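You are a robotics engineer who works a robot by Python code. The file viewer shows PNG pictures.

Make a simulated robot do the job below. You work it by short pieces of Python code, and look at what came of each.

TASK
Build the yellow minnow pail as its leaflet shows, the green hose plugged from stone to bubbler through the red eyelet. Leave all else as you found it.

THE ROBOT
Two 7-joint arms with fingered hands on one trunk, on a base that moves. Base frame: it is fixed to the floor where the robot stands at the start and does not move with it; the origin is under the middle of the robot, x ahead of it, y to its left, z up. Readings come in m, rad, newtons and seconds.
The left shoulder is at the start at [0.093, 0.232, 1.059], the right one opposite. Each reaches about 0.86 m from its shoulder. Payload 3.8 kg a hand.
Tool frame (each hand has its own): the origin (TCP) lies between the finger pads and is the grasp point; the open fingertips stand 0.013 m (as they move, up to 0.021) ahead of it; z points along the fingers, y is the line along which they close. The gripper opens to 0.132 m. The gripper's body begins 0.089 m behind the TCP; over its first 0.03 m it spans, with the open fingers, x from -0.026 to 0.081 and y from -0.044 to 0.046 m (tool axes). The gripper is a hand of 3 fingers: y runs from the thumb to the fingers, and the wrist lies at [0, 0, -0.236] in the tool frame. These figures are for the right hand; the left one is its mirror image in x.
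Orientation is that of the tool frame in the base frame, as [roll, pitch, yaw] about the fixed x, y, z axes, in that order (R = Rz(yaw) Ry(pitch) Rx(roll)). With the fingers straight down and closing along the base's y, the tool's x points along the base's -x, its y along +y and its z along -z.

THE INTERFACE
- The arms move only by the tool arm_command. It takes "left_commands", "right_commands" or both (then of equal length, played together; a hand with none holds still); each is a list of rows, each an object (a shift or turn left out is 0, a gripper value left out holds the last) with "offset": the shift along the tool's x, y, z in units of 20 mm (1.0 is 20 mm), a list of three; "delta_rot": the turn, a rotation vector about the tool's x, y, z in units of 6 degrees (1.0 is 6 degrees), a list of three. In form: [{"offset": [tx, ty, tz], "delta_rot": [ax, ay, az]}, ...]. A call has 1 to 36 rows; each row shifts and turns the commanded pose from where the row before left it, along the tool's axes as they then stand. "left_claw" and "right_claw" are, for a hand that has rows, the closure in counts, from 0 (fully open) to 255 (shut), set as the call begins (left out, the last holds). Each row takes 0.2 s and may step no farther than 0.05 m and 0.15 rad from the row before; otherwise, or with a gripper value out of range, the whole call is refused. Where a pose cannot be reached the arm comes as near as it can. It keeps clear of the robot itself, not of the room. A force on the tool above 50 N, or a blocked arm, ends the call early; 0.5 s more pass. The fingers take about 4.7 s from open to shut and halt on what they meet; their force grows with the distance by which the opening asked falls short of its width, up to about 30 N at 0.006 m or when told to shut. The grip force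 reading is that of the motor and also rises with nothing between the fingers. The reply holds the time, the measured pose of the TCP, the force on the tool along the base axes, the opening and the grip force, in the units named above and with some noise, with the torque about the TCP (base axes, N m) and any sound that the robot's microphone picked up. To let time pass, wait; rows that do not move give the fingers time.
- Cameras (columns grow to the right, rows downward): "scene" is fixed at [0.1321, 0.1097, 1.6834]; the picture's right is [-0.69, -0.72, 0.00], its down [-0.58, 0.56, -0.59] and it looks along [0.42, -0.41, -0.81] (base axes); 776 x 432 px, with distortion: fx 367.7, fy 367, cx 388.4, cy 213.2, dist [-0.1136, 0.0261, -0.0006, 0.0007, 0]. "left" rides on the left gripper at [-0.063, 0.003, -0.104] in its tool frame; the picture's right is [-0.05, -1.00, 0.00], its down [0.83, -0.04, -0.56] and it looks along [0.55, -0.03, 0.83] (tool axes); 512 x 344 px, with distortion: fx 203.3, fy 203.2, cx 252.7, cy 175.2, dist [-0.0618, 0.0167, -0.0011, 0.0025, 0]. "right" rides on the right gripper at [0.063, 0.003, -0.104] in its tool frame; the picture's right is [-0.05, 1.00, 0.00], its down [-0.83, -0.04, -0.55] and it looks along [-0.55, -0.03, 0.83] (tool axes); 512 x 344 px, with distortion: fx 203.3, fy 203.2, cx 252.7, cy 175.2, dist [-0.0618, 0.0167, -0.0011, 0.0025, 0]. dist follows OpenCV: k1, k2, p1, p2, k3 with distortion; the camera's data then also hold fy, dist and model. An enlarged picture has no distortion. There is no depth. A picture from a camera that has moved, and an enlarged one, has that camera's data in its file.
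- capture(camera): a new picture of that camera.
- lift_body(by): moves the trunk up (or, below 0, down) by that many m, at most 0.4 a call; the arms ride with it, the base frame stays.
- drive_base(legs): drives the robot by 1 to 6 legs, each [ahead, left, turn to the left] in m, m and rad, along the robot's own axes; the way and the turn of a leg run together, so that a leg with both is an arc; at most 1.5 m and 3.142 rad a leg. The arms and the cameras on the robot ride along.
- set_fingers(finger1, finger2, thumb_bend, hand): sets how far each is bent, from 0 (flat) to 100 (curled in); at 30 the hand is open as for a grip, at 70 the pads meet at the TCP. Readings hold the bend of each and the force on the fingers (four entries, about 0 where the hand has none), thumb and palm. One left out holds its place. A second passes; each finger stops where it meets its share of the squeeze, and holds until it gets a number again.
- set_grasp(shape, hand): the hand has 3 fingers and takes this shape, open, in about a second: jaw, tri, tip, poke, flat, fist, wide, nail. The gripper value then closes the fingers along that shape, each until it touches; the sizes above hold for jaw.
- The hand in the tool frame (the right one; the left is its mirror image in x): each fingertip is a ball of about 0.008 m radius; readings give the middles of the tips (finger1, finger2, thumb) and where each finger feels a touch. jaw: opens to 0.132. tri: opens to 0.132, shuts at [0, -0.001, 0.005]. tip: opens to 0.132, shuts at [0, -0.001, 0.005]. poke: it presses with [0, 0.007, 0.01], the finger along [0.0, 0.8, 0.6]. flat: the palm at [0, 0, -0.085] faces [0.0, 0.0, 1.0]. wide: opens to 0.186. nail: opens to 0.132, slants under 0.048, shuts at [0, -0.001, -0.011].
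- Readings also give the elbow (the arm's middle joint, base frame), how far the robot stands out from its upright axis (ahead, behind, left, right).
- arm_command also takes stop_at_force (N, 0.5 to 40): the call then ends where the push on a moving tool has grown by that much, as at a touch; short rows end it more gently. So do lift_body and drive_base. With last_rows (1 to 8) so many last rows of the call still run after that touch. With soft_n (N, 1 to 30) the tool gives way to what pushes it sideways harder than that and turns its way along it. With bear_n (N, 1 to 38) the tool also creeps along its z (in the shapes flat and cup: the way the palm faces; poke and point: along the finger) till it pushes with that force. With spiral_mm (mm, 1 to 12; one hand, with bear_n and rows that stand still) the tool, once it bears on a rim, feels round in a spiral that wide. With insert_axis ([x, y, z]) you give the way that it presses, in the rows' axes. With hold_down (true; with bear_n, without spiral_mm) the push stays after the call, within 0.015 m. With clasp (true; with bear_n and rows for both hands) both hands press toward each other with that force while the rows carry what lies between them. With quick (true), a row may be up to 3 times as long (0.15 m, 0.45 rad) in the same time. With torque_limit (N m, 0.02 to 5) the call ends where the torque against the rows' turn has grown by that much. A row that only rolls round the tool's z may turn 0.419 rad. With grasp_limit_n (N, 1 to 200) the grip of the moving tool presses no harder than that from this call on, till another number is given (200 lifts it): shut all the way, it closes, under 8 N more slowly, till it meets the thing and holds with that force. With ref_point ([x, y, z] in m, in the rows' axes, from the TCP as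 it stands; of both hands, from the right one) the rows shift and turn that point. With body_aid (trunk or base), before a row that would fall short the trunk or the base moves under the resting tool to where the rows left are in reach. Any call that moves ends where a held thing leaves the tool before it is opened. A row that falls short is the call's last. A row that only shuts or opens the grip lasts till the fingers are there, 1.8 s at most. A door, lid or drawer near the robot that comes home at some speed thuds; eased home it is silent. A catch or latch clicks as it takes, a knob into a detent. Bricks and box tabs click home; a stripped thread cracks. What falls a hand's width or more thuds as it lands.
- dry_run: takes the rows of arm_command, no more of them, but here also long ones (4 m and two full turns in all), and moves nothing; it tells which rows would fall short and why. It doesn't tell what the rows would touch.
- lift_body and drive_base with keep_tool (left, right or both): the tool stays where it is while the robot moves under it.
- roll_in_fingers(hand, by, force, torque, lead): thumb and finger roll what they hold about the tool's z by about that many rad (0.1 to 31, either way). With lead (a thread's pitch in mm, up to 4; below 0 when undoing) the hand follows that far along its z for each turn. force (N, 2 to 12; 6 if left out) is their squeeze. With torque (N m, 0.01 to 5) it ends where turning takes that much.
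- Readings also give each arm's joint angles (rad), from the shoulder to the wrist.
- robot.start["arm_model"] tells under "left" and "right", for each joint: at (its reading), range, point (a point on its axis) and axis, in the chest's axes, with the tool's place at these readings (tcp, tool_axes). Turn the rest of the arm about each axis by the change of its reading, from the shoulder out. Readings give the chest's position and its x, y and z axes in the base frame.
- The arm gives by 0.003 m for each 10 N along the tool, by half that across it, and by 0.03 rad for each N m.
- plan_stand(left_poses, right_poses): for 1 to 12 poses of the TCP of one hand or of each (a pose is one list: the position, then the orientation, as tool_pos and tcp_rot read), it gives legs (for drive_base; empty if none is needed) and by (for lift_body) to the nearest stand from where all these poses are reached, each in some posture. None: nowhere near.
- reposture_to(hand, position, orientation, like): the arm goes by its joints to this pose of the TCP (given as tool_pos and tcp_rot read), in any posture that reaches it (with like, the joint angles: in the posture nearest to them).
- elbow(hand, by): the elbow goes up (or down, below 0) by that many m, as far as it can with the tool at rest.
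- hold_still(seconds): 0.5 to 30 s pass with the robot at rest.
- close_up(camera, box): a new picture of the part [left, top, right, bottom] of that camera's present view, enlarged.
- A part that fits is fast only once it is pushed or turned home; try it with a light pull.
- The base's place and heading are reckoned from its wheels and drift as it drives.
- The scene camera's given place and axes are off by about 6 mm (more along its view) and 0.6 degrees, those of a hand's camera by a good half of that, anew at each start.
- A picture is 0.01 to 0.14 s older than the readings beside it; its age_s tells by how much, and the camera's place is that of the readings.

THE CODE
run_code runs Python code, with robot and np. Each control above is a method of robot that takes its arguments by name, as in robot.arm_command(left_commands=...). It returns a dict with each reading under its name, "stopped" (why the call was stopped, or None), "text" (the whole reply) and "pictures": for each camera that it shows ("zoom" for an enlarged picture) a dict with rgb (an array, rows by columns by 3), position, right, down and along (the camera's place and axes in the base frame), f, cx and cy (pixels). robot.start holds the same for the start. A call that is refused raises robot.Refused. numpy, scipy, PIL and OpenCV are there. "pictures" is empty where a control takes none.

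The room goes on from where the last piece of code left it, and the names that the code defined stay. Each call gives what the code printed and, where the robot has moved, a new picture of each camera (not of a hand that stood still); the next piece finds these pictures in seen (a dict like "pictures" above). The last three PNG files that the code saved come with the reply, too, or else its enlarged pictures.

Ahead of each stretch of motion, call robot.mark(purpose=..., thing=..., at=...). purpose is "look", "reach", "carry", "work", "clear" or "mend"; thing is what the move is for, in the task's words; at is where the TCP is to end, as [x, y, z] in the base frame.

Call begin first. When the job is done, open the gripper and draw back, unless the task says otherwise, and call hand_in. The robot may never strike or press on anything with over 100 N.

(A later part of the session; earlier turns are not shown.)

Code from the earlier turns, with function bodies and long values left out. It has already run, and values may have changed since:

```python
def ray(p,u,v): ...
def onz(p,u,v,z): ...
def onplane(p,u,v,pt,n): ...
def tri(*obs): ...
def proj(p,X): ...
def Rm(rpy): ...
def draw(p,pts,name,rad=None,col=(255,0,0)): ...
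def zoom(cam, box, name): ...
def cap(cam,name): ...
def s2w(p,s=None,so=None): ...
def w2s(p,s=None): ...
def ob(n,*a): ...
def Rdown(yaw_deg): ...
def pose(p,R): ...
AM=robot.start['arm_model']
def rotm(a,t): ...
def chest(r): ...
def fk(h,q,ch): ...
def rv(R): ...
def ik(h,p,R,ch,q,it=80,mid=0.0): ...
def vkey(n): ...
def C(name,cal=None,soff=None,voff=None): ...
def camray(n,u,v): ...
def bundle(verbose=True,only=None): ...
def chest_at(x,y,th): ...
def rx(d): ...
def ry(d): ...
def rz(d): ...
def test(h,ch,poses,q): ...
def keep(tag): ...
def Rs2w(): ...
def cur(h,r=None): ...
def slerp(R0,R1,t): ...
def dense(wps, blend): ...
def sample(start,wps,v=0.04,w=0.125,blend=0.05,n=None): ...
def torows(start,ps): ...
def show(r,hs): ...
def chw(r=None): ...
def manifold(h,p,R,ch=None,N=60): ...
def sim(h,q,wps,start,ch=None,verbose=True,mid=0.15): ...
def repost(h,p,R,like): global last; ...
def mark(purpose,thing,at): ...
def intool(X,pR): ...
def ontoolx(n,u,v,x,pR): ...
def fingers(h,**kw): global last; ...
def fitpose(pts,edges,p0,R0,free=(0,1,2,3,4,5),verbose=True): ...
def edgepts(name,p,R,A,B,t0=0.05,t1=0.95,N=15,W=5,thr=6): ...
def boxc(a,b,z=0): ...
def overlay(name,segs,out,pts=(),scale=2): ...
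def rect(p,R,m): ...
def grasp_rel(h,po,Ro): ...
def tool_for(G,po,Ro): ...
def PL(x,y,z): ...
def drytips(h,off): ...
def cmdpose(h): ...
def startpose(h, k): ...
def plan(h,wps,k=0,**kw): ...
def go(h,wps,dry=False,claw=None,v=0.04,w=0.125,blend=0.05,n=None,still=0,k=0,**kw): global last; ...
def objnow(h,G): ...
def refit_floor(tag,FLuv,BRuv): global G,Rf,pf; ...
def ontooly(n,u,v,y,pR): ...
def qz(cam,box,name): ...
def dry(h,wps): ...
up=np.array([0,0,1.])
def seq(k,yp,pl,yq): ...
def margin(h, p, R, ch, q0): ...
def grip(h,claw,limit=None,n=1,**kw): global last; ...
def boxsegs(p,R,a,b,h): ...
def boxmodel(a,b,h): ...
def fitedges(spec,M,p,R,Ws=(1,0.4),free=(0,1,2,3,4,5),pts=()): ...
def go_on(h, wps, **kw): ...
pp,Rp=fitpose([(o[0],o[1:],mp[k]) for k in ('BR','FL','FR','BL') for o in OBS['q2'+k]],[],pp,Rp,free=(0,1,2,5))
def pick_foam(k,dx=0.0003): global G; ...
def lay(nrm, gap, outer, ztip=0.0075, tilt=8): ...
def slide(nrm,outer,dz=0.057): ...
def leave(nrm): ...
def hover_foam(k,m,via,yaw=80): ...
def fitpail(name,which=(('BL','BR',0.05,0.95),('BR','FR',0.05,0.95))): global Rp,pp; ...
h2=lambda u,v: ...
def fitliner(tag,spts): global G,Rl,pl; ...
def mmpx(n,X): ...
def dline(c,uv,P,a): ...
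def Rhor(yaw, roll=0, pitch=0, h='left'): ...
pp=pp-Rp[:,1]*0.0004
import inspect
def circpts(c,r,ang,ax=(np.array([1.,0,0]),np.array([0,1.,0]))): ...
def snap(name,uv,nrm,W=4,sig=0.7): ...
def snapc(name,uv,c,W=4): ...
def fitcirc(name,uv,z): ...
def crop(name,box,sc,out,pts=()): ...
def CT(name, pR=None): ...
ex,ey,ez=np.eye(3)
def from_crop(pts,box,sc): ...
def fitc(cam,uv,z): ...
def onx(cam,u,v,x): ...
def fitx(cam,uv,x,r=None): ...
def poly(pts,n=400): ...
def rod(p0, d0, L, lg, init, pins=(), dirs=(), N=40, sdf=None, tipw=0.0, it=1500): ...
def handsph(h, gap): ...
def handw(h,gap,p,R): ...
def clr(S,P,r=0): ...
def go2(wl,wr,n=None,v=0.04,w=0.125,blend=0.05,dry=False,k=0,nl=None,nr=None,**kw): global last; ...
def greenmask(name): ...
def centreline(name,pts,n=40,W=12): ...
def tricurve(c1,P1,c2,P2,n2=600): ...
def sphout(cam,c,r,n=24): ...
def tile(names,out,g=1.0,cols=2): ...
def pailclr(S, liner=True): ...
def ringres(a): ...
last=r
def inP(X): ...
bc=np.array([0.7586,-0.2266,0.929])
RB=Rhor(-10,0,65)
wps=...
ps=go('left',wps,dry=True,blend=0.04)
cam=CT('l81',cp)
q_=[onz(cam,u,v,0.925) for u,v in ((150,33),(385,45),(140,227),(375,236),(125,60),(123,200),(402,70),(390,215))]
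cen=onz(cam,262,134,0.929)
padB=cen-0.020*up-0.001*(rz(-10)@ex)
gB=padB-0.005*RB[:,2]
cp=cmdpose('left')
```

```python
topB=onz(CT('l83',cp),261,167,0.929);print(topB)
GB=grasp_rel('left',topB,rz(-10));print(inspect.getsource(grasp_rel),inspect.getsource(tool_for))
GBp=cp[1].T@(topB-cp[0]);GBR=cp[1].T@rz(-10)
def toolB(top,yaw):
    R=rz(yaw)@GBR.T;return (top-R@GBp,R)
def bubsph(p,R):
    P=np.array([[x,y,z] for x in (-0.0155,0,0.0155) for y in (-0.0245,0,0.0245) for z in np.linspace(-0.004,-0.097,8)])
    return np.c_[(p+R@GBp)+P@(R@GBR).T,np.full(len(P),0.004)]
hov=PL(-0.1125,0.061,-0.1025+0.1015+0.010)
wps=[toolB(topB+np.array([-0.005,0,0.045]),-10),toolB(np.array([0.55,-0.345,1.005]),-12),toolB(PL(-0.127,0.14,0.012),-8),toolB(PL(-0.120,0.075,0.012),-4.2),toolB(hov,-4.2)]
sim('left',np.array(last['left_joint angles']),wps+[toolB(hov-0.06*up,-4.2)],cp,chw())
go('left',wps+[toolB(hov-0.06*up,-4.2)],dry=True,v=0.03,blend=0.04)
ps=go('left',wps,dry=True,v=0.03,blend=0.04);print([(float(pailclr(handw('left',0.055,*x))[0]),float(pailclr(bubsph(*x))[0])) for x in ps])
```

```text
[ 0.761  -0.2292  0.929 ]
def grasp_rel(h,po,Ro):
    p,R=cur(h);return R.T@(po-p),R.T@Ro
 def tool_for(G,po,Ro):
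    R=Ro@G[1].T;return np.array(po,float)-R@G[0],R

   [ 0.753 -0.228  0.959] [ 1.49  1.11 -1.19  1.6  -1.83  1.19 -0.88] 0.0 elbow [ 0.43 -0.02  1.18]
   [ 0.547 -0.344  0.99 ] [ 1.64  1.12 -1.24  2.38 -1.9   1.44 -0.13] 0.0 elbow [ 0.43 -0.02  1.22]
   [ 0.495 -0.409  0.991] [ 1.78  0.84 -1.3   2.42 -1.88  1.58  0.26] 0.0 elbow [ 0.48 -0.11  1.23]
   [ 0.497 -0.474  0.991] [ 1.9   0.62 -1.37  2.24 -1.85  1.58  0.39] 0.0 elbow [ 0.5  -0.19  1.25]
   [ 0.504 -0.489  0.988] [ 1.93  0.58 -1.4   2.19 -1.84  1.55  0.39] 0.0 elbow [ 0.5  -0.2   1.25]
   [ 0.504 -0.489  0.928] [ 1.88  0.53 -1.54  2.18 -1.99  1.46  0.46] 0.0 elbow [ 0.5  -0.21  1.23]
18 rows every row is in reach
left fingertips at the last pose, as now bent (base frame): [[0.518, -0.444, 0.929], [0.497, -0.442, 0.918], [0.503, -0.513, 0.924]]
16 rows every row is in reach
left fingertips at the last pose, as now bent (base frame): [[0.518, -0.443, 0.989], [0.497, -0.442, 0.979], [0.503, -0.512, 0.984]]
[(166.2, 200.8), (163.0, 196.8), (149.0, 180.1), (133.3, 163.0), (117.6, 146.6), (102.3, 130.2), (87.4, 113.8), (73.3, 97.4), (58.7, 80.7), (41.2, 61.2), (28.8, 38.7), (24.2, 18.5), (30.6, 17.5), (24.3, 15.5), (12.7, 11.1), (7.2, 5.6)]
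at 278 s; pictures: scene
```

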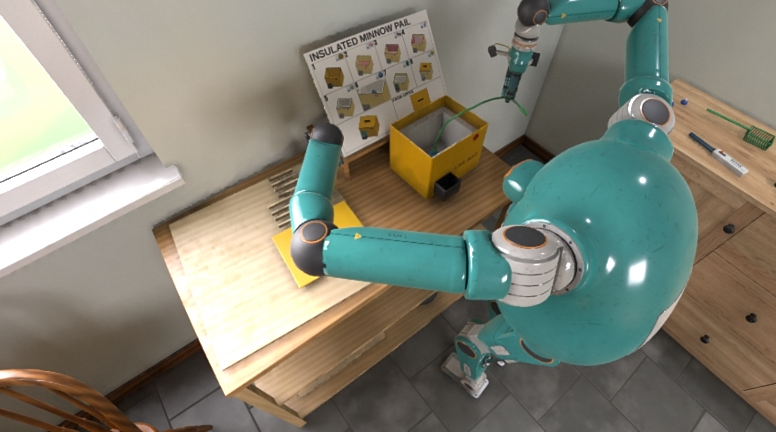

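```python
mark('carry','bubbler',toolB(hov-0.06*up,-4.2)[0])
r=go('left',wps,v=0.024,blend=0.04,grasp_limit_n=16,claw=255)
cap('left','L84');zoom('left',[166,85,346,215],'l84');zoom('right',[10,0,150,110],'r84');zoom('scene',[410,140,490,205],'s84')
```

```text
t 282.0 stopped: None
left p [ 0.5038 -0.4901  0.9881] F [0.0, 0.2, -2.0] T [0.04, -0.02, 0.01] gap 0.0528 grip 15.9 bend [54.0, 54.0, 54.0] ff [7.8, 8.0, 0.0, 0.1, 15.7, 0.0] 
  tips [[-0.0109, 0.0347, 0.0057], [0.0122, 0.035, 0.0046], [-0.0009, -0.0349, 0.0038]] q [1.758, 0.527, -1.236, 2.176, -1.925, 1.733, 0.325] elbow [0.5019, -0.1884, 1.1958]
  > left_touch: [[-0.0119, 0.0295, 0.0053], [0.0106, 0.0286, 0.0049], [-0.0001, -0.0293, 0.0037]]
  > left joints allow a turn about the tool's z of: [3.491, -2.793]
  > stops so far: 1
  err mm [ 0.1461 -1.4141 -0.0823] deg [0.0375 0.0793 0.074 ] track [ 0.1461 -1.4141 -0.0823]
at 282 s; pictures: scene, left, l84.png, r84.png, s84.png
```

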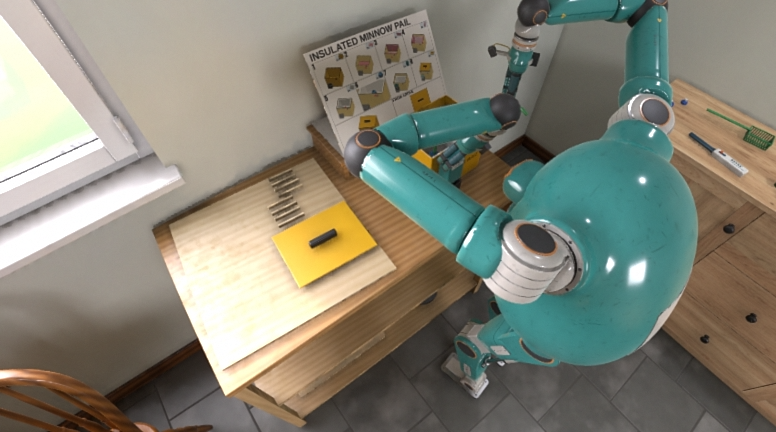

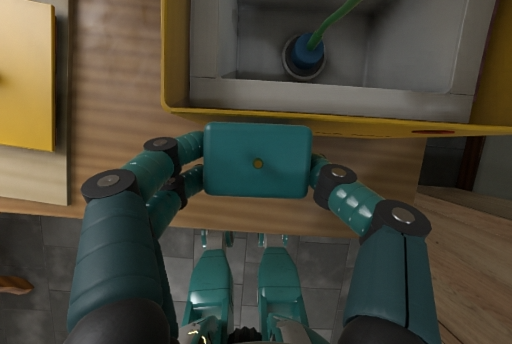

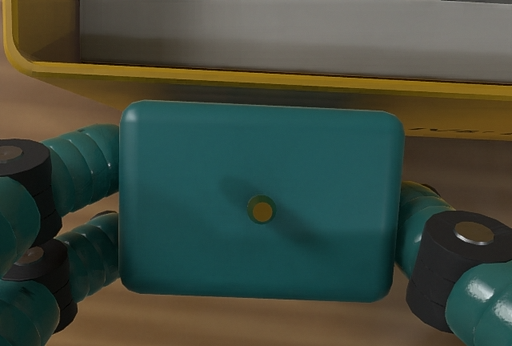

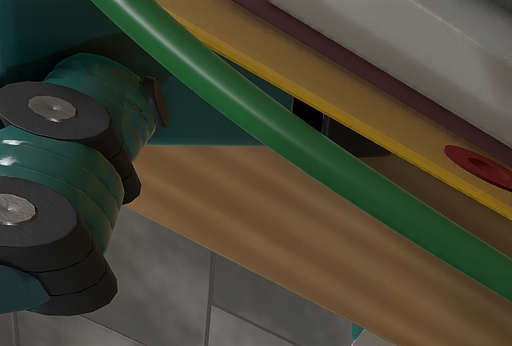

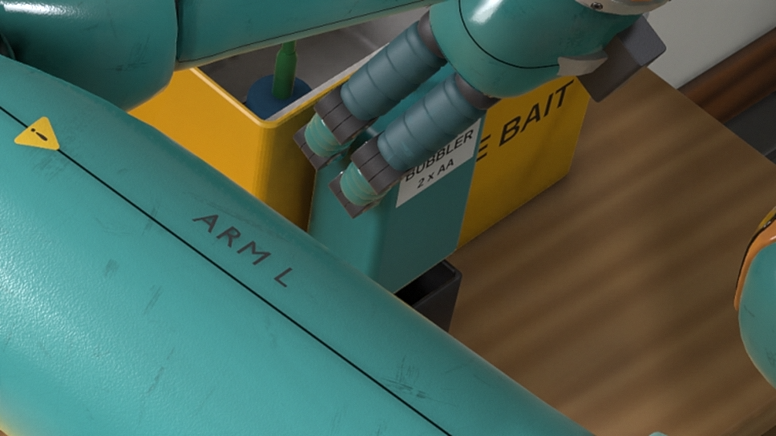

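```python
cp=cmdpose('left');cam=CT('l84',cp)
for uv in ((60,75),(250,84),(480,96),(4,20),(4,50)): print(inP(onz(cam,*uv,pp[2])))
print('top',inP(onz(cam,260.5,208,hov[2])))
print('right cam: front-right bottom corner',inP(onz(C('r84'),297,146,hov[2]-0.098)),'pocket',inP(onz(C('r84'),328,157,0.892)))
print('scene',inP(onz(C('s84'),458,247,hov[2]-0.099)),inP(onz(C('s84'),462,273,0.892)))
```

```text
[-87.4 102.4   0. ]
[-87.4  63.6   0. ]
[-87.6  15.6   0. ]
[-77.2 113.5   0. ]
[-83.  113.6   0. ]
top [-112.1   60.7    9. ]
right cam: front-right bottom corner [-128.    30.8  -89. ] pocket [-130.5   27.6 -102.5]
scene [-131.1   30.3  -90. ] [-136.1   30.1 -102.5]
at 282 s; pictures: scene
```

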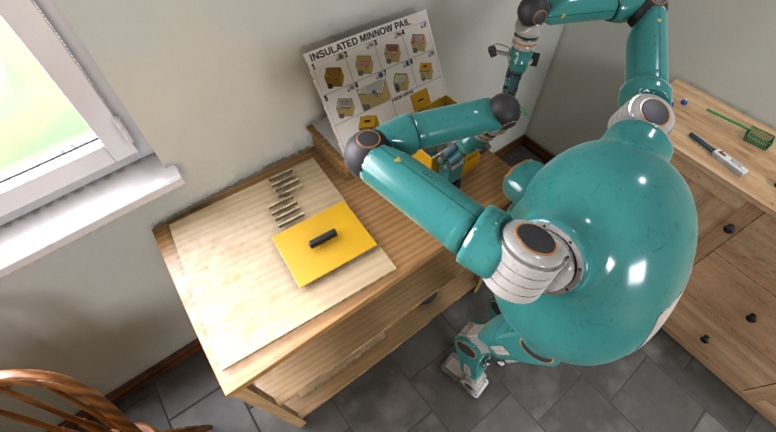

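```python
t=cp[0]+Rp@np.array([-0.0003,0.0015,0])
r=go('left',[(t-0.006*up,cp[1]),(t-0.066*up,cp[1])],v=0.005,blend=0.003,stop_at_force=3)
print(cmdpose('left')[0]-cp[0])
zoom('left',[166,85,346,215],'l85');zoom('scene',[410,140,490,205],'s85')
```

```text
t 283.6 stopped: stopped in row 5 (left hand): the force on the tool changed by as much as was asked; the commanded pose now lies on the row's line, as far along as the tool got
left p [ 0.5032 -0.4882  0.9743] F [0.3, 0.5, -2.5] T [0.02, -0.03, -0.01] gap 0.0527 grip 16.2 bend [54.0, 54.0, 54.0] ff [8.1, 8.4, 0.0, 0.0, 16.5, 0.0] 
  tips [[-0.0109, 0.0347, 0.0057], [0.0122, 0.035, 0.0046], [-0.0009, -0.0349, 0.0038]] q [1.735, 0.527, -1.262, 2.187, -1.96, 1.719, 0.33] elbow [0.4998, -0.1856, 1.1911]
  > left_touch: [[-0.0122, 0.0288, 0.0044], [0.0111, 0.0281, 0.0049], [-0.0001, -0.0286, 0.0043]]
  > left joints allow a turn about the tool's z of: [3.491, -2.793]
  > stops so far: 1
  > stopped in row 5 (left hand): the force on the tool changed by as much as was asked; the commanded pose now lies on the row's line, as far along as the tool got
  err mm [-0.5453 -0.8165 51.6529] deg [-0.0837  0.0997 -0.1379] track [-0.5453 -0.8165 51.6529]
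[-0.0003  0.0017 -0.0137]
at 284 s; pictures: scene, left, l85.png, s85.png
```

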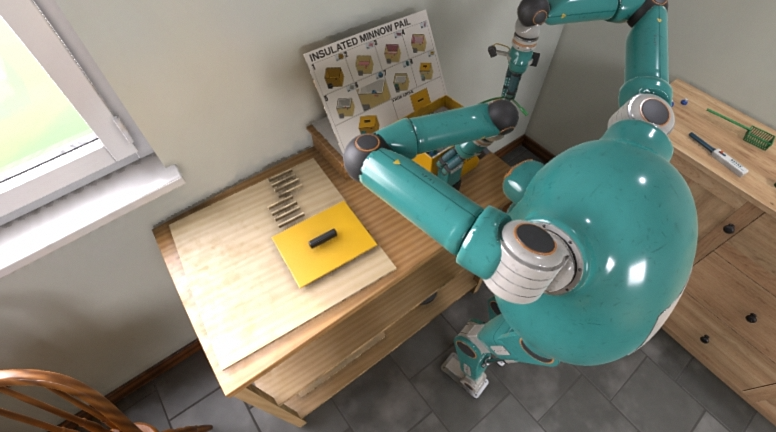

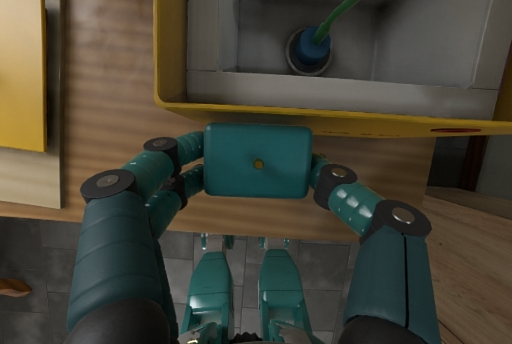

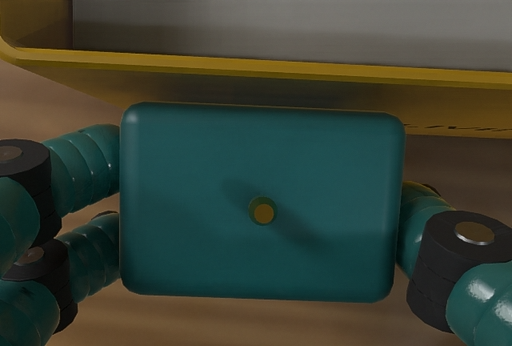

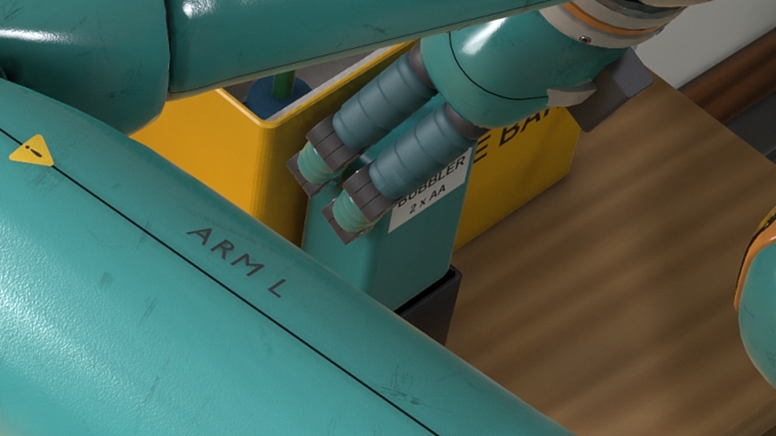

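```python
zoom('right',[55,10,141,68],'r85');zoom('scene',[435,168,475,198],'s85b')
tile(['r85'],'t1',0.5,1);tile(['s85b'],'t2',0.55,1)
cp=cmdpose('left');cam=CT('l85',cp)
for uv in ((60,67),(250,75),(480,85)): print(inP(onz(cam,*uv,pp[2])))
print('top',inP(onz(cam,261.5,210,hov[2]-0.0137)))
```

```text
tile 512 346
tile 776 436
[-88.3  99.6   0. ]
[-88.1  65.6   0. ]
[-87.9  23.5   0. ]
top [-112.9   62.1   -4.7]
at 284 s; pictures: scene, s85b.png, t1.png, t2.png
```

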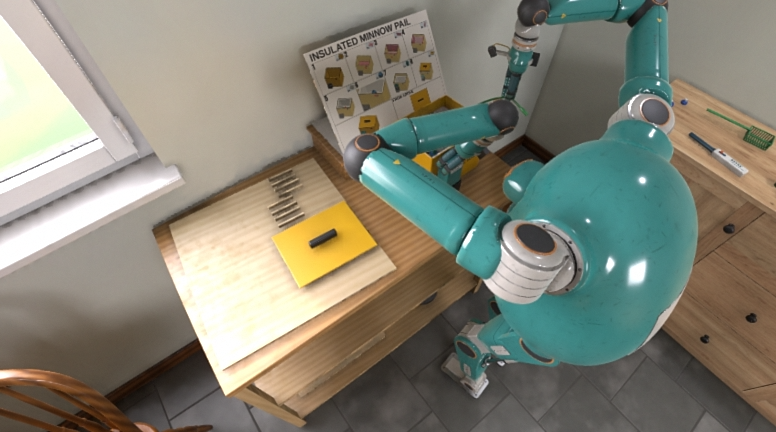

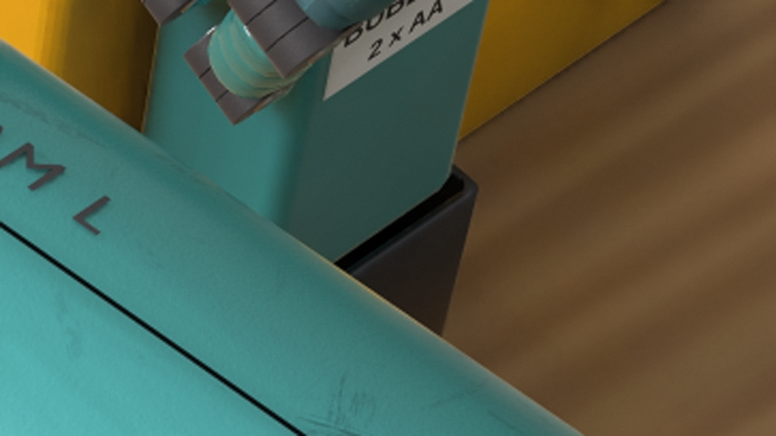

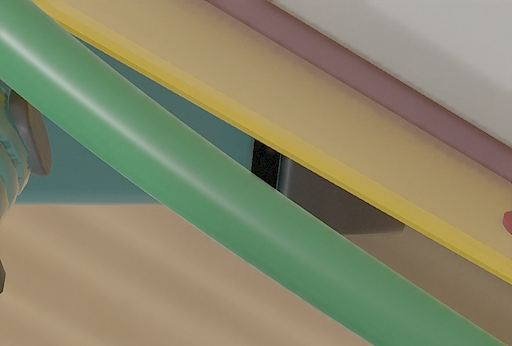

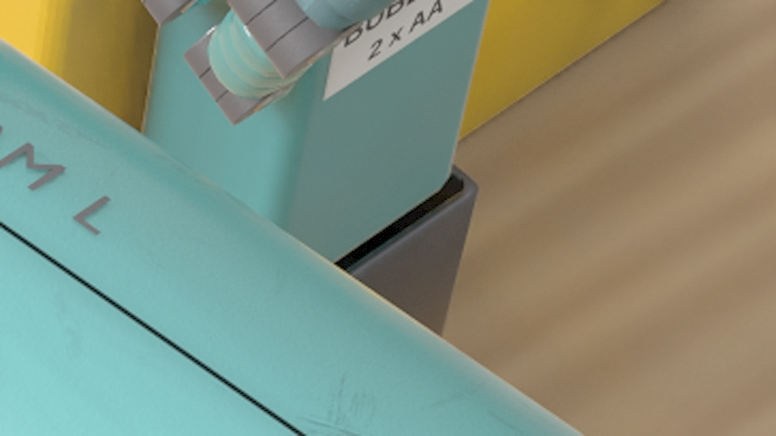

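```python
for z in (0.890,):
    print('right: bub',inP(onz(C('r85'),252,155,z)),'pocket inner',inP(onz(C('r85'),279,168,z)),'outer',inP(onz(C('r85'),291,172,z)))
    print('scene: bub',inP(onz(C('s85b'),390,224,z)),'pocket inner',inP(onz(C('s85b'),398,235,z)),'outer',inP(onz(C('s85b'),403,243,z)))
print(Rp.T@ray(C('r85'),252,155)[1],Rp.T@ray(C('s85b'),390,224)[1])
# vertical edge of the bubbler in the right camera, label corners in the scene camera
for u,v in ((22,204),(175,204)): print(inP(onplane(C('r85'),u,v,PL(0,0.036,0),Rp[:,1])))
print('label',[inP(onplane(C('s85'),u,v,PL(-0.131,0,0),Rp[:,0])) for u,v in ((388,233),(464,181),(472,148))])
```

```text
right: bub [-119.8   37.3 -104.5] pocket inner [-119.4   32.  -104.5] outer [-118.9   29.7 -104.5]
scene: bub [-131.2   50.3 -104.5] pocket inner [-134.3   51.2 -104.5] outer [-136.5   52.  -104.5]
[-0.2485  0.4873 -0.8371] [ 0.3828 -0.5469 -0.7446]
[-129.3   36.   -44.8]
[-129.2   36.   -81. ]
label [array([-131. ,   80.8,  -45.9]), array([-131. ,   36.9,  -45.1]), array([-131. ,   36.7,  -26. ])]
at 284 s; pictures: none, as the robot has not moved
```

```python
t=cp[0]+Rp@np.array([0.0,-0.0018,0.0003])
rows=torows(cp,[(t,cp[1]),(t-0.001*up,cp[1]),(t-0.004*up,cp[1])]+[(t-z*up,cp[1]) for z in np.arange(0.009,0.056,0.005)])
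r=robot.arm_command(left_commands=rows,stop_at_force=3);last=r;show(r,['left'])
print(cmdpose('left')[0]-cp[0])
zoom('left',[166,85,346,215],'l86');zoom('scene',[410,140,490,205],'s86');zoom('right',[55,10,141,68],'r86')
```

```text
t 286.8 stopped: stopped in row 13 (left hand): the force on the tool changed by as much as was asked; the commanded pose now lies on the row's line, as far along as the tool got
left p [ 0.5029 -0.489   0.9292] F [0.1, 0.2, -2.3] T [0.03, 0.0, 0.01] gap 0.0528 grip 16.3 bend [54.0, 54.0, 54.0] ff [8.2, 8.5, 0.0, 0.0, 16.8, 0.0] 
  tips [[-0.0109, 0.0347, 0.0057], [0.0122, 0.035, 0.0046], [-0.0009, -0.0349, 0.0038]] q [1.665, 0.496, -1.354, 2.171, -2.08, 1.677, 0.349] elbow [0.4972, -0.1881, 1.1568]
  > left_touch: [[-0.0119, 0.029, 0.0049], [0.011, 0.0294, 0.0052], [-0.0004, -0.0297, 0.0046]]
  > left joints allow a turn about the tool's z of: [3.665, -2.793]
  > stops so far: 1
  > stopped in row 13 (left hand): the force on the tool changed by as much as was asked; the commanded pose now lies on the row's line, as far along as the tool got
[-0.0007 -0.0017 -0.0463]
at 287 s; pictures: scene, left, l86.png, s86.png, r86.png
```

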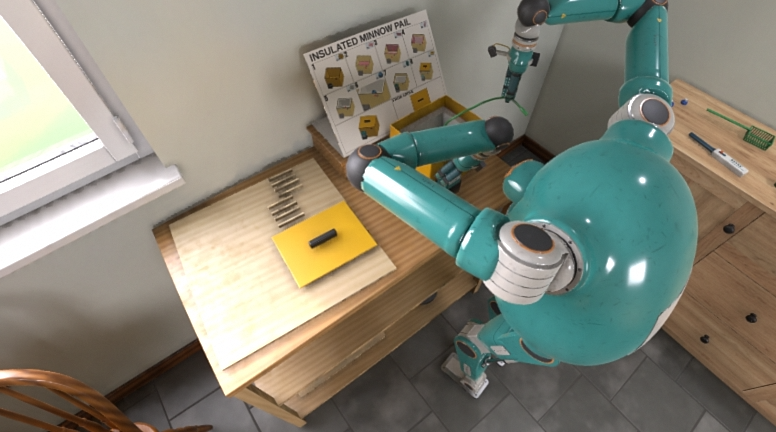

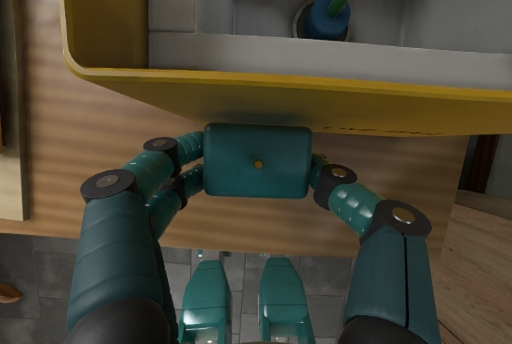

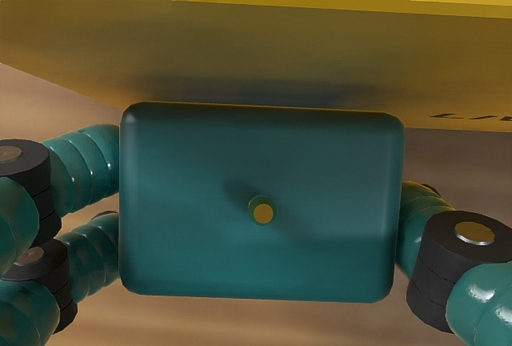

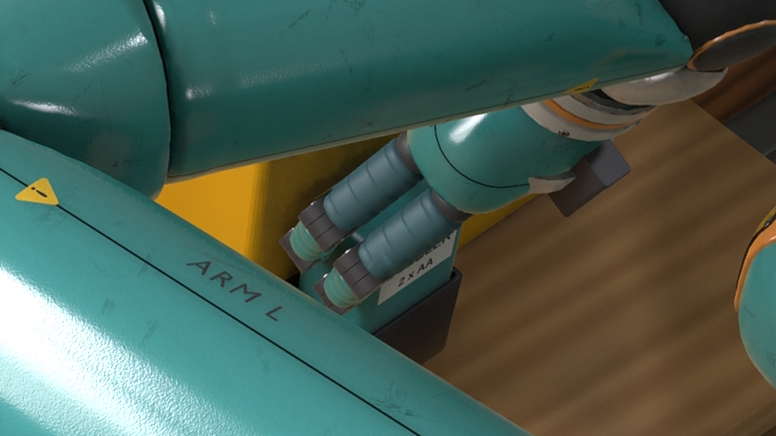

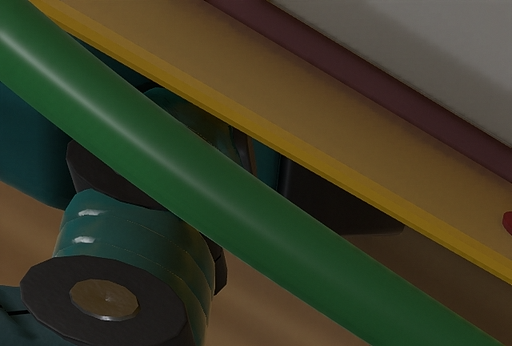

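```python
for nm,(u,v,x) in dict(fj2=(198,147,-0.0215),fj1=(125,178,-0.0225),tj2=(320,173,-0.0095),tj1=(391,213,-0.0105)).items(): print(nm,1000*onx(CT('L63'),u,v,x))
for nm,(u,v,x) in dict(fj2=(176,146,-0.0215),fj1=(101,182,-0.0225),tj2=(337,173,-0.0095),tj1=(407,215,-0.0105)).items(): print('gap20',nm,1000*onx(CT('L50'),u,v,x))
cp=cmdpose('left');nipB=cp[0]+cp[1]@GBp+0.0115*up;print(inP(nipB))
zoom('right',[190,125,330,265],'r87');zoom('scene',[470,80,545,122],'s87')
```

```text
fj2 [-21.5     26.5354 -20.3525]
fj1 [-22.5     45.0373 -47.3528]
tj2 [ -9.5    -31.282  -18.9654]
tj1 [-10.5    -50.9856 -47.0111]
gap20 fj2 [-21.5     36.4357 -20.1813]
gap20 fj1 [-22.5     51.6345 -50.1202]
gap20 tj2 [ -9.5    -40.0437 -18.3445]
gap20 tj1 [-10.5    -56.9162 -47.9166]
[-113.2   60.7  -39. ]
at 287 s; pictures: scene, r87.png, s87.png
```

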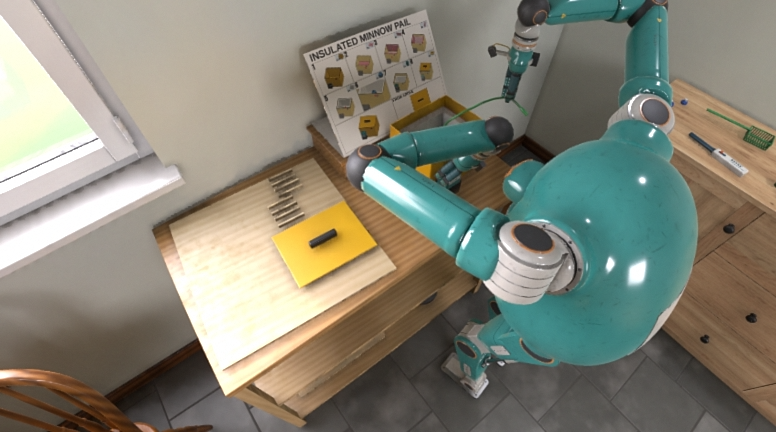

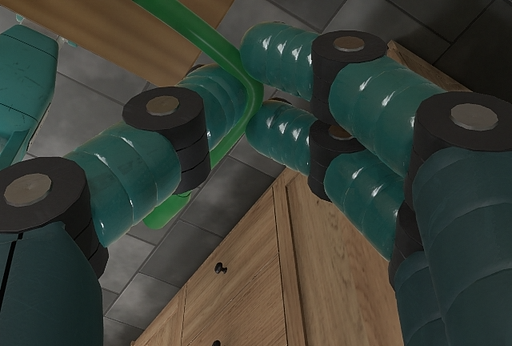

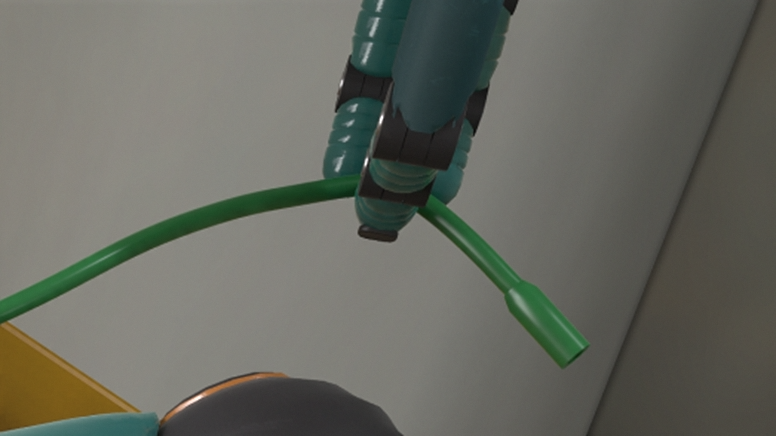

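```python
pR=cmdpose('right')
tB,e_=tri((CT('r87',pR),153,221),(C('s87'),576,357));jB,e2=tri((CT('r87',pR),183,189),(C('s87'),511,288))
tBt,jBt=intool(tB,pR),intool(jB,pR);print(1000*tBt,e_,1000*jBt,e2,np.linalg.norm(tB-jB))
X_,e_=tri((CT('r87',pR),271,53),(C('s87'),346,160));print('finger1',np.round(1000*intool(X_,pR),1),e_)
tBt=np.array([-0.0595,-0.0365,0.0235]);dBt=np.array([-21.5,-14,7.9]);dBt/=np.linalg.norm(dBt)
EY=np.array([-0.0835,-0.0605,-0.0225])
def Rthread(lean,yaw=209-4.2+4.2): return rotm(Rp[:,1],np.radians(lean))@Rdown(yaw)
RT=Rthread(14,208.8);print('cuff dir in pail frame',Rp.T@RT@dBt,'tip rel',1000*Rp.T@RT@tBt)
def tipat(P,R): return (PL(*P)-R@tBt,R)
def Rrec(phi): return rotm(Rp[:,0],-np.radians(phi))@Rdown(-4.2)
cL=np.array([0,-0.002,-0.0063])
def lat(P,R): return (PL(*P)-R@cL,R)
wr=[tipat(EY+[0.02,0,0.06],RT),tipat(EY+[0.01,0,0],RT),tipat(EY+[-0.046,0,0],RT)]
qr=np.array(last['right_joint angles']);ql=np.array(last['left_joint angles'])
sim('right',qr,wr,pR,chw())
print([pailclr(handw('right',0,*w)) for w in wr])
for phi in (45,55,65):
    RL=Rrec(phi);rec=lat([-0.112,EY[1],EY[2]],RL)
    wl=[(cp[0]-0.05*cp[1][:,2],cp[1]),(rec[0]-0.04*RL[:,2],RL),rec]
    print('phi',phi,'hands',1000*clr(handw('left',0.02,*rec),handw('right',0,*wr[-1])),'pail',pailclr(handw('left',0.02,*rec)))
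    qs,_=sim('left',ql,wl,cp,chw());go2(wl,wr,dry=True)
```

```text
[-62.2358 -38.206   23.0801] [0.0005, 0.0005] [-40.8185 -23.8363  15.3387] [0.0004, 0.0004] 0.026928047249595768
finger1 [11.3  5.6  4.9] [0.0, 0.0]
cuff dir in pail frame [-0.9985  0.0009 -0.0543] tip rel [-73.3922  -1.8124  -5.9207]
   [ 0.62  -0.618  1.038] [ 1.96  0.96 -1.57  1.44 -1.04  1.63 -1.21] 0.0 elbow [ 0.46 -0.83  1.28]
   [ 0.61  -0.617  0.978] [ 1.88  0.96 -1.61  1.53 -1.1   1.5  -1.18] 0.0 elbow [ 0.47 -0.84  1.26]
   [ 0.555 -0.613  0.978] [ 1.9   1.06 -1.61  1.79 -1.1   1.44 -1.03] 0.0 elbow [ 0.45 -0.86  1.27]
[(np.float64(45.2), array([  1., -72.,  31.])), (np.float64(7.5), array([ 17., -96.,  10.])), (np.float64(4.7), array([-64., -52., -29.]))]
phi 45 hands 11.93557209791232 pail (np.float64(2.1), array([-100.,   18.,   -4.]))
   [ 0.482 -0.487  0.974] [ 1.82  0.53 -1.33  2.24 -1.91  1.67  0.44] 0.0 elbow [ 0.5  -0.21  1.21]
   [ 0.501 -0.586  0.994] [ 1.49  0.7  -1.13  2.   -1.61  0.9  -0.09] 0.0 elbow [ 0.48 -0.12  1.13]
   [ 0.499 -0.614  0.966] [ 1.48  0.61 -1.19  1.94 -1.7   0.86 -0.06] 0.0 elbow [ 0.49 -0.15  1.12]
10 rows every row is in reach
left fingertips at the last pose, as now bent (base frame): [[0.513, -0.583, 0.938], [0.489, -0.581, 0.938], [0.498, -0.63, 0.988]]
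right fingertips at the last pose, as now bent (base frame): [[0.567, -0.601, 0.969], [0.547, -0.612, 0.974], [0.55, -0.593, 0.975]]
phi 55 hands 14.450082650278228 pail (np.float64(-4.4), array([-94.,  34.,  -3.]))
   [ 0.482 -0.487  0.974] [ 1.82  0.53 -1.33  2.24 -1.91  1.67  0.44] 0.0 elbow [ 0.5  -0.21  1.21]
   [ 0.501 -0.582  0.99 ] [ 1.37  0.76 -1.12  2.03 -1.6   0.72 -0.21] 0.0 elbow [ 0.47 -0.09  1.1 ]
   [ 0.498 -0.615  0.967] [ 1.37  0.65 -1.17  1.96 -1.7   0.69 -0.16] 0.0 elbow [ 0.48 -0.13  1.09]
12 rows every row is in reach
left fingertips at the last pose, as now bent (base frame): [[0.513, -0.589, 0.935], [0.489, -0.587, 0.935], [0.498, -0.627, 0.993]]
right fingertips at the last pose, as now bent (base frame): [[0.567, -0.601, 0.969], [0.547, -0.613, 0.974], [0.55, -0.593, 0.974]]
phi 65 hands 18.41178521935327 pail (np.float64(-4.4), array([-94.,  28.,  -3.]))
   [ 0.482 -0.487  0.974] [ 1.82  0.53 -1.33  2.24 -1.91  1.67  0.44] 0.0 elbow [ 0.5  -0.21  1.21]
   [ 0.501 -0.58   0.984] [ 1.25  0.79 -1.12  2.03 -1.5   0.54 -0.42] 0.0 elbow [ 0.45 -0.07  1.07]
   [ 0.498 -0.616  0.968] [ 1.27  0.68 -1.18  1.96 -1.61  0.5  -0.34] 0.0 elbow [ 0.46 -0.11  1.06]
13 rows every row is in reach
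left fingertips at the last pose, as now bent (base frame): [[0.512, -0.595, 0.934], [0.488, -0.594, 0.934], [0.499, -0.623, 0.998]]
right fingertips at the last pose, as now bent (base frame): [[0.567, -0.601, 0.969], [0.547, -0.613, 0.974], [0.55, -0.593, 0.974]]
at 287 s; pictures: scene
```

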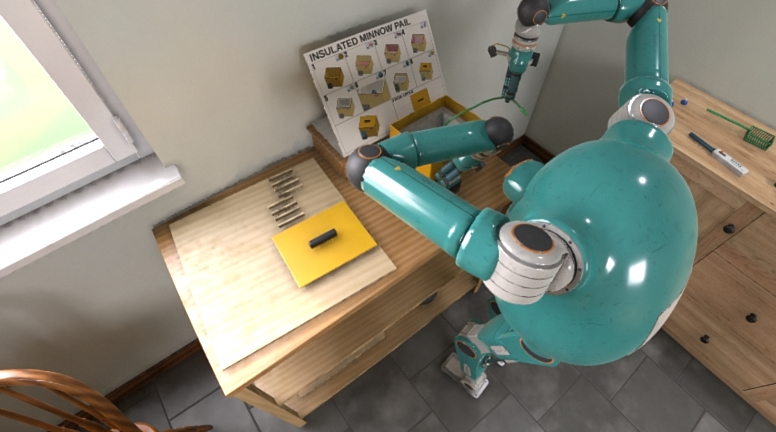

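```python
tBt=np.array([-0.0618,-0.038,0.0232])
RL=Rrec(38);rec=lat([-0.115,EY[1],EY[2]],RL)
cT=np.array([0.0187,-0.0025,-0.0063])
for psi in (-20,-30,-38):
    RP=Rhor(psi);plug=(nipB-0.0115*up-RP@cT,RP)
    wl=[(cp[0]-0.05*cp[1][:,2],cp[1]),(rec[0]-0.04*RL[:,2],RL),rec,lat([-0.19,-0.04,-0.02],RL),lat([-0.19,0.10,0.0],Rhor(psi-10,0,40)),(plug[0]+np.array([-0.02,0.02,0.045]),RP),(plug[0]+0.025*up,RP),plug]
    print(psi);qs,_=sim('left',ql,wl,cp,chw());go('left',wl,dry=True,v=0.05,w=0.15,blend=0.02)
```

```text
-20
   [ 0.482 -0.487  0.974] [ 1.82  0.53 -1.33  2.24 -1.91  1.67  0.44] 0.0 elbow [ 0.5  -0.21  1.21]
   [ 0.497 -0.588  0.997] [ 1.58  0.65 -1.14  1.97 -1.6   1.02 -0.03] 0.0 elbow [ 0.49 -0.15  1.15]
   [ 0.496 -0.613  0.966] [ 1.56  0.56 -1.2   1.91 -1.68  0.98 -0.01] 0.0 elbow [ 0.5  -0.17  1.14]
   [ 0.422 -0.587  0.968] [ 1.55  0.63 -1.22  2.2  -1.84  0.99  0.27] 0.0 elbow [ 0.49 -0.15  1.14]
   [ 0.438 -0.446  0.99 ] [ 1.48  0.45 -1.16  2.51 -2.38  2.    0.02] 0.0624 elbow [ 0.49 -0.2   1.1 ]
   [ 0.493 -0.47   1.008] [ 2.58 -0.39 -2.36  2.46 -2.4   1.99  1.92] 0.0642 elbow [ 0.34 -0.5   1.28]
   [ 0.513 -0.49   0.988] [ 2.52 -0.39 -2.4   2.34 -2.46  1.94  1.84] 0.0642 elbow [ 0.35 -0.49  1.27]
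   [ 0.513 -0.49   0.963] [ 2.4  -0.4  -2.45  2.28 -2.49  1.99  1.8 ] 0.0642 elbow [ 0.37 -0.49  1.24]
22 rows left hand would fall short: row 13, 14, 15, 16, 17, 18, 19, 20, 21, 22 (row 13: joint 4 at its end (1 is at the shoulder); short by 0.018 m and 0.122 rad; no clear posture reaches the last pose from here; it does with the base -0.071 m ahead and 0.071 to the left; it does with the tool turned by [0.0, 0.0, -0.262] rad about the base axes; with body_aid the robot looks for a place from which the rows are in reach)
left fingertips at the last pose, as now bent (base frame): [[0.53, -0.447, 0.975], [0.53, -0.447, 0.951], [0.505, -0.513, 0.963]]
-30
   [ 0.482 -0.487  0.974] [ 1.82  0.53 -1.33  2.24 -1.91  1.67  0.44] 0.0 elbow [ 0.5  -0.21  1.21]
   [ 0.497 -0.588  0.997] [ 1.58  0.65 -1.14  1.97 -1.6   1.02 -0.03] 0.0 elbow [ 0.49 -0.15  1.15]
   [ 0.496 -0.613  0.966] [ 1.56  0.56 -1.2   1.91 -1.68  0.98 -0.01] 0.0 elbow [ 0.5  -0.17  1.14]
   [ 0.422 -0.587  0.968] [ 1.55  0.63 -1.22  2.2  -1.84  0.99  0.27] 0.0 elbow [ 0.49 -0.15  1.14]
   [ 0.438 -0.447  0.99 ] [ 0.95  0.34 -0.64  2.51 -2.46  2.   -0.81] 0.0653 elbow [ 0.41 -0.17  0.95]
   [ 0.493 -0.471  1.008] [-0.45 -0.35 -0.61  2.51 -2.74  0.71 -2.45] 0.0738 elbow [ 0.01 -0.35  0.91]
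   [ 0.513 -0.491  0.988] [-0.38 -0.35 -0.59  2.39 -2.76  0.62 -2.43] 0.0738 elbow [ 0.02 -0.35  0.9 ]
   [ 0.513 -0.491  0.963] [-0.36 -0.27 -0.57  2.33 -2.71  0.53 -2.42] 0.0738 elbow [ 0.02 -0.33  0.89]
22 rows left hand would fall short: row 13, 14, 15, 16, 17, 18, 19, 20, 21, 22 (row 13: joint 4 at its end (1 is at the shoulder); short by 0.017 m and 0.122 rad; another posture of the arm reaches the last pose; with body_aid the robot looks for a place from which the rows are in reach)
left fingertips at the last pose, as now bent (base frame): [[0.535, -0.452, 0.975], [0.535, -0.452, 0.951], [0.499, -0.512, 0.963]]
-38
   [ 0.482 -0.487  0.974] [ 1.82  0.53 -1.33  2.24 -1.91  1.67  0.44] 0.0 elbow [ 0.5  -0.21  1.21]
   [ 0.497 -0.588  0.997] [ 1.58  0.65 -1.14  1.97 -1.6   1.02 -0.03] 0.0 elbow [ 0.49 -0.15  1.15]
   [ 0.496 -0.613  0.966] [ 1.56  0.56 -1.2   1.91 -1.68  0.98 -0.01] 0.0 elbow [ 0.5  -0.17  1.14]
   [ 0.422 -0.587  0.968] [ 1.55  0.63 -1.22  2.2  -1.84  0.99  0.27] 0.0 elbow [ 0.49 -0.15  1.14]
   [ 0.437 -0.447  0.99 ] [ 0.72  0.2  -0.38  2.51 -2.42  2.   -1.25] 0.0587 elbow [ 0.35 -0.2   0.9 ]
   [ 0.493 -0.472  1.008] [-0.38 -0.4  -0.45  2.51 -2.51  0.92 -2.58] 0.0646 elbow [ 0.03 -0.36  0.9 ]
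   [ 0.513 -0.492  0.988] [-0.28 -0.32 -0.47  2.4  -2.57  0.79 -2.48] 0.0646 elbow [ 0.05 -0.34  0.88]
   [ 0.513 -0.492  0.963] [-0.26 -0.21 -0.47  2.34 -2.53  0.67 -2.45] 0.0646 elbow [ 0.05 -0.3   0.87]
22 rows left hand would fall short: row 13, 14, 15, 16, 17, 18, 19, 20, 21, 22 (row 13: joint 4, 6 at its end (1 is at the shoulder); short by 0.01 m and 0.07 rad; another posture of the arm reaches the last pose; with body_aid the robot looks for a place from which the rows are in reach)
left fingertips at the last pose, as now bent (base frame): [[0.538, -0.456, 0.975], [0.538, -0.456, 0.951], [0.495, -0.511, 0.963]]
at 287 s; pictures: scene
```

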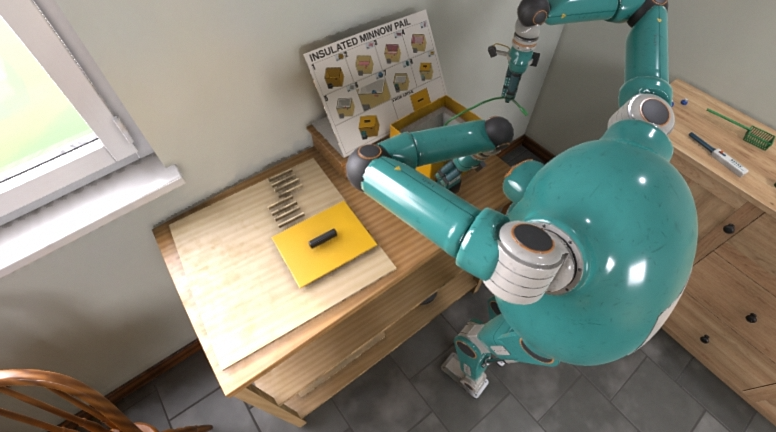

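```python
qrec=np.array([1.56,0.56,-1.2,1.91,-1.68,0.98,-0.01])
ch0=chw()
for back in (0.15,0.19):
  dv=-back*Rp[:,0];ch=(ch0[0]+dv,ch0[1])
  for psi in (-5,-20,-35):
    RP=Rhor(psi);plug=(nipB-0.0115*up-RP@cT,RP)
    wl=[(plug[0]+np.array([-0.03,-0.005,0.04]),RP),(plug[0]+0.025*up,RP),plug]
    print(back,psi);qs,_=sim('left',qrec,wl,(rec[0]+dv,rec[1]),ch)
```

```text
0.15 -5
   [ 0.483 -0.493  1.003] [ 2.14  0.13 -2.2   2.01 -2.77  1.88  1.09] 0.0 elbow [ 0.32 -0.33  1.26]
   [ 0.513 -0.488  0.988] [ 2.14  0.12 -2.28  1.92 -2.78  1.78  1.14] 0.0 elbow [ 0.32 -0.34  1.25]
   [ 0.513 -0.488  0.963] [ 2.11  0.05 -2.34  1.86 -2.76  1.77  1.2 ] 0.0 elbow [ 0.32 -0.35  1.24]
0.15 -20
   [ 0.483 -0.495  1.003] [ 2.41 -0.07 -2.54  2.1  -2.83  1.69  1.55] 0.003 elbow [ 0.27 -0.4   1.3 ]
   [ 0.513 -0.49   0.988] [ 2.34 -0.04 -2.56  2.   -2.86  1.63  1.51] 0.0064 elbow [ 0.29 -0.39  1.29]
   [ 0.513 -0.49   0.963] [ 2.26 -0.05 -2.56  1.95 -2.86  1.65  1.48] 0.0094 elbow [ 0.3  -0.39  1.26]
0.15 -35
   [ 0.483 -0.496  1.003] [ 0.23 -0.24 -0.31  2.12 -2.8   0.72 -2.07] 0.0245 elbow [ 0.04 -0.3   0.85]
   [ 0.513 -0.491  0.988] [ 0.31 -0.18 -0.27  2.01 -2.74  0.66 -2.06] 0.0245 elbow [ 0.06 -0.28  0.85]
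   [ 0.513 -0.491  0.963] [ 0.28 -0.14 -0.29  1.96 -2.69  0.57 -2.08] 0.0245 elbow [ 0.06 -0.27  0.85]
0.19 -5
   [ 0.483 -0.493  1.003] [ 2.14  0.16 -2.23  1.9  -2.8   1.75  1.07] 0.0 elbow [ 0.29 -0.32  1.26]
   [ 0.513 -0.488  0.988] [ 2.12  0.14 -2.3   1.8  -2.82  1.66  1.1 ] 0.0 elbow [ 0.29 -0.32  1.25]
   [ 0.513 -0.488  0.963] [ 2.09  0.09 -2.35  1.75 -2.81  1.66  1.15] 0.0 elbow [ 0.29 -0.34  1.23]
0.19 -20
   [ 0.483 -0.495  1.003] [ 2.38 -0.03 -2.56  1.99 -2.86  1.57  1.51] 0.007 elbow [ 0.24 -0.39  1.3 ]
   [ 0.513 -0.49   0.988] [ 2.31 -0.   -2.56  1.88 -2.86  1.51  1.45] 0.0144 elbow [ 0.26 -0.37  1.28]
   [ 0.513 -0.49   0.963] [ 2.24 -0.02 -2.56  1.83 -2.86  1.53  1.43] 0.0172 elbow [ 0.26 -0.37  1.26]
0.19 -35
   [ 0.483 -0.496  1.003] [ 0.36 -0.22 -0.24  2.   -2.77  0.7  -2.05] 0.0187 elbow [ 0.04 -0.29  0.86]
   [ 0.513 -0.491  0.988] [ 0.43 -0.16 -0.21  1.88 -2.7   0.62 -2.05] 0.0187 elbow [ 0.06 -0.27  0.86]
   [ 0.513 -0.491  0.963] [ 0.41 -0.12 -0.24  1.83 -2.66  0.54 -2.07] 0.0187 elbow [ 0.06 -0.26  0.86]
at 287 s; pictures: none, as the robot has not moved
```

```python
def mg(q,h='left'): m=AM[h];return min(np.min(q-m['rg'][:,0]),np.min(m['rg'][:,1]-q))
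import time;t0=time.time()
for dv in ([-0.19,0.014,0],[-0.17,-0.12,0]):
  ch=(ch0[0]+np.array(dv),ch0[1])
  for psi in (-10,-36):
    RP=Rhor(psi);plug=(nipB-0.0*up-RP@cT,RP)
    M=manifold('left',*plug,ch,N=50);print(dv,psi)
    M=[q for q in M if fk('left',q,ch)[2][3][1]>ch[0][1]+0.15]
    for q in M[:9]: print('   ',np.round(q,2),round(mg(q),2),np.round(fk('left',q,ch)[2][3],2))
print(time.time()-t0)
```

```text
[-0.19, 0.014, 0] -10
    [ 0.74  0.22 -0.87  1.81  2.35  1.06 -0.4 ] 0.51 [ 0.16 -0.19  0.9 ]
    [ 0.87  0.32 -1.01  1.82  2.41  1.18 -0.25] 0.45 [ 0.19 -0.17  0.93]
    [ 0.95  0.37 -1.1   1.82  2.45  1.25 -0.17] 0.41 [ 0.21 -0.16  0.95]
    [ 0.96  0.38 -1.11  1.82  2.46  1.26 -0.16] 0.41 [ 0.22 -0.16  0.95]
    [ 1.18  0.46 -1.35  1.83  2.58  1.41  0.06] 0.28 [ 0.26 -0.15  1.01]
    [ 1.5   0.48 -1.69  1.83  2.79  1.57  0.38] 0.07 [ 0.3  -0.17  1.09]
    [ 0.94  0.37 -1.09  1.82 -0.69 -1.24  2.96] 0.04 [ 0.21 -0.16  0.94]
    [ 1.28  0.48 -1.46  1.83 -0.5  -1.47 -2.98] 0.02 [ 0.28 -0.15  1.03]
    [ 1.28  0.48 -1.45  1.83 -0.5  -1.47 -2.99] 0.01 [ 0.27 -0.15  1.03]
[-0.19, 0.014, 0] -36
    [ 1.65  0.7  -1.93  1.88 -0.64 -1.1  -2.4 ] 0.6 [ 0.3  -0.12  1.16]
    [ 1.78  0.64 -2.1   1.87 -0.6  -1.19 -2.27] 0.47 [ 0.31 -0.15  1.19]
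    [ 0.72  0.46 -0.76  1.86 -0.33 -0.5   2.54] 0.46 [ 0.16 -0.11  0.92]
    [ 1.82  0.61 -2.15  1.87 -0.59 -1.22 -2.22] 0.42 [ 0.31 -0.16  1.2 ]
    [ 1.38  0.75 -1.61  1.88  2.47  0.93  0.48] 0.39 [ 0.28 -0.08  1.09]
    [ 1.5   0.74 -1.74  1.88  2.48  1.    0.59] 0.39 [ 0.29 -0.09  1.12]
    [ 1.61  0.71 -1.88  1.88  2.49  1.08  0.7 ] 0.37 [ 0.3  -0.11  1.15]
    [ 1.    0.67 -1.14  1.88  2.54  0.68  0.03] 0.33 [ 0.22 -0.07  1.  ]
    [ 1.37  0.75 -1.59  1.88 -0.67 -0.92 -2.68] 0.32 [ 0.27 -0.08  1.09]
[-0.17, -0.12, 0] -10
    [ 0.29  0.13 -0.38  2.1  -0.46 -0.64  2.09] 0.41 [ 0.05 -0.32  0.84]
    [ 0.3   0.14 -0.38  2.1  -0.47 -0.65  2.11] 0.41 [ 0.05 -0.31  0.85]
    [ 0.34  0.24 -0.45  2.1  -0.54 -0.7   2.27] 0.41 [ 0.06 -0.28  0.85]
    [ 0.42  0.4  -0.57  2.11 -0.62 -0.81  2.51] 0.41 [ 0.09 -0.24  0.87]
    [ 0.43  0.42 -0.59  2.11 -0.62 -0.82  2.54] 0.41 [ 0.09 -0.24  0.87]
    [ 1.67  0.79 -2.06  2.12 -0.41 -1.63 -2.46] 0.37 [ 0.31 -0.22  1.17]
    [ 0.23 -0.07 -0.26  2.09 -0.26 -0.56  1.73] 0.34 [ 0.02 -0.37  0.84]
    [ 0.19 -0.23 -0.16  2.09 -0.07 -0.53  1.39] 0.17 [ 0.01 -0.42  0.85]
    [ 1.65  0.8  -2.03  2.13  2.72  1.62  0.66] 0.14 [ 0.31 -0.22  1.17]
[-0.17, -0.12, 0] -36
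    [ 0.31  0.16 -0.06  2.02 -2.26  0.66 -2.16] 0.49 [ 0.06 -0.3   0.85]
    [ 0.34  0.37 -0.21  2.02 -2.37  0.49 -1.88] 0.49 [ 0.07 -0.24  0.87]
    [ 0.41  0.6  -0.4   2.03  0.41 -0.34  1.81] 0.48 [ 0.09 -0.18  0.9 ]
    [ 0.85  1.06 -1.08  2.05  2.31  0.54  0.35] 0.46 [ 0.18 -0.1   1.04]
    [ 1.6   1.07 -2.04  2.05  2.2   1.03  0.9 ] 0.46 [ 0.26 -0.15  1.18]
    [ 0.88  1.07 -1.11  2.05  2.3   0.56  0.38] 0.46 [ 0.18 -0.1   1.05]
    [ 1.59  1.08 -2.02  2.05  2.2   1.02  0.89] 0.46 [ 0.26 -0.14  1.18]
    [ 1.46  1.11 -1.85  2.05 -0.95 -0.93 -2.33] 0.46 [ 0.25 -0.13  1.16]
    [ 1.45  1.12 -1.84  2.05 -0.95 -0.92 -2.33] 0.46 [ 0.25 -0.13  1.16]
1.5785548686981201
at 287 s; pictures: none, as the robot has not moved
```

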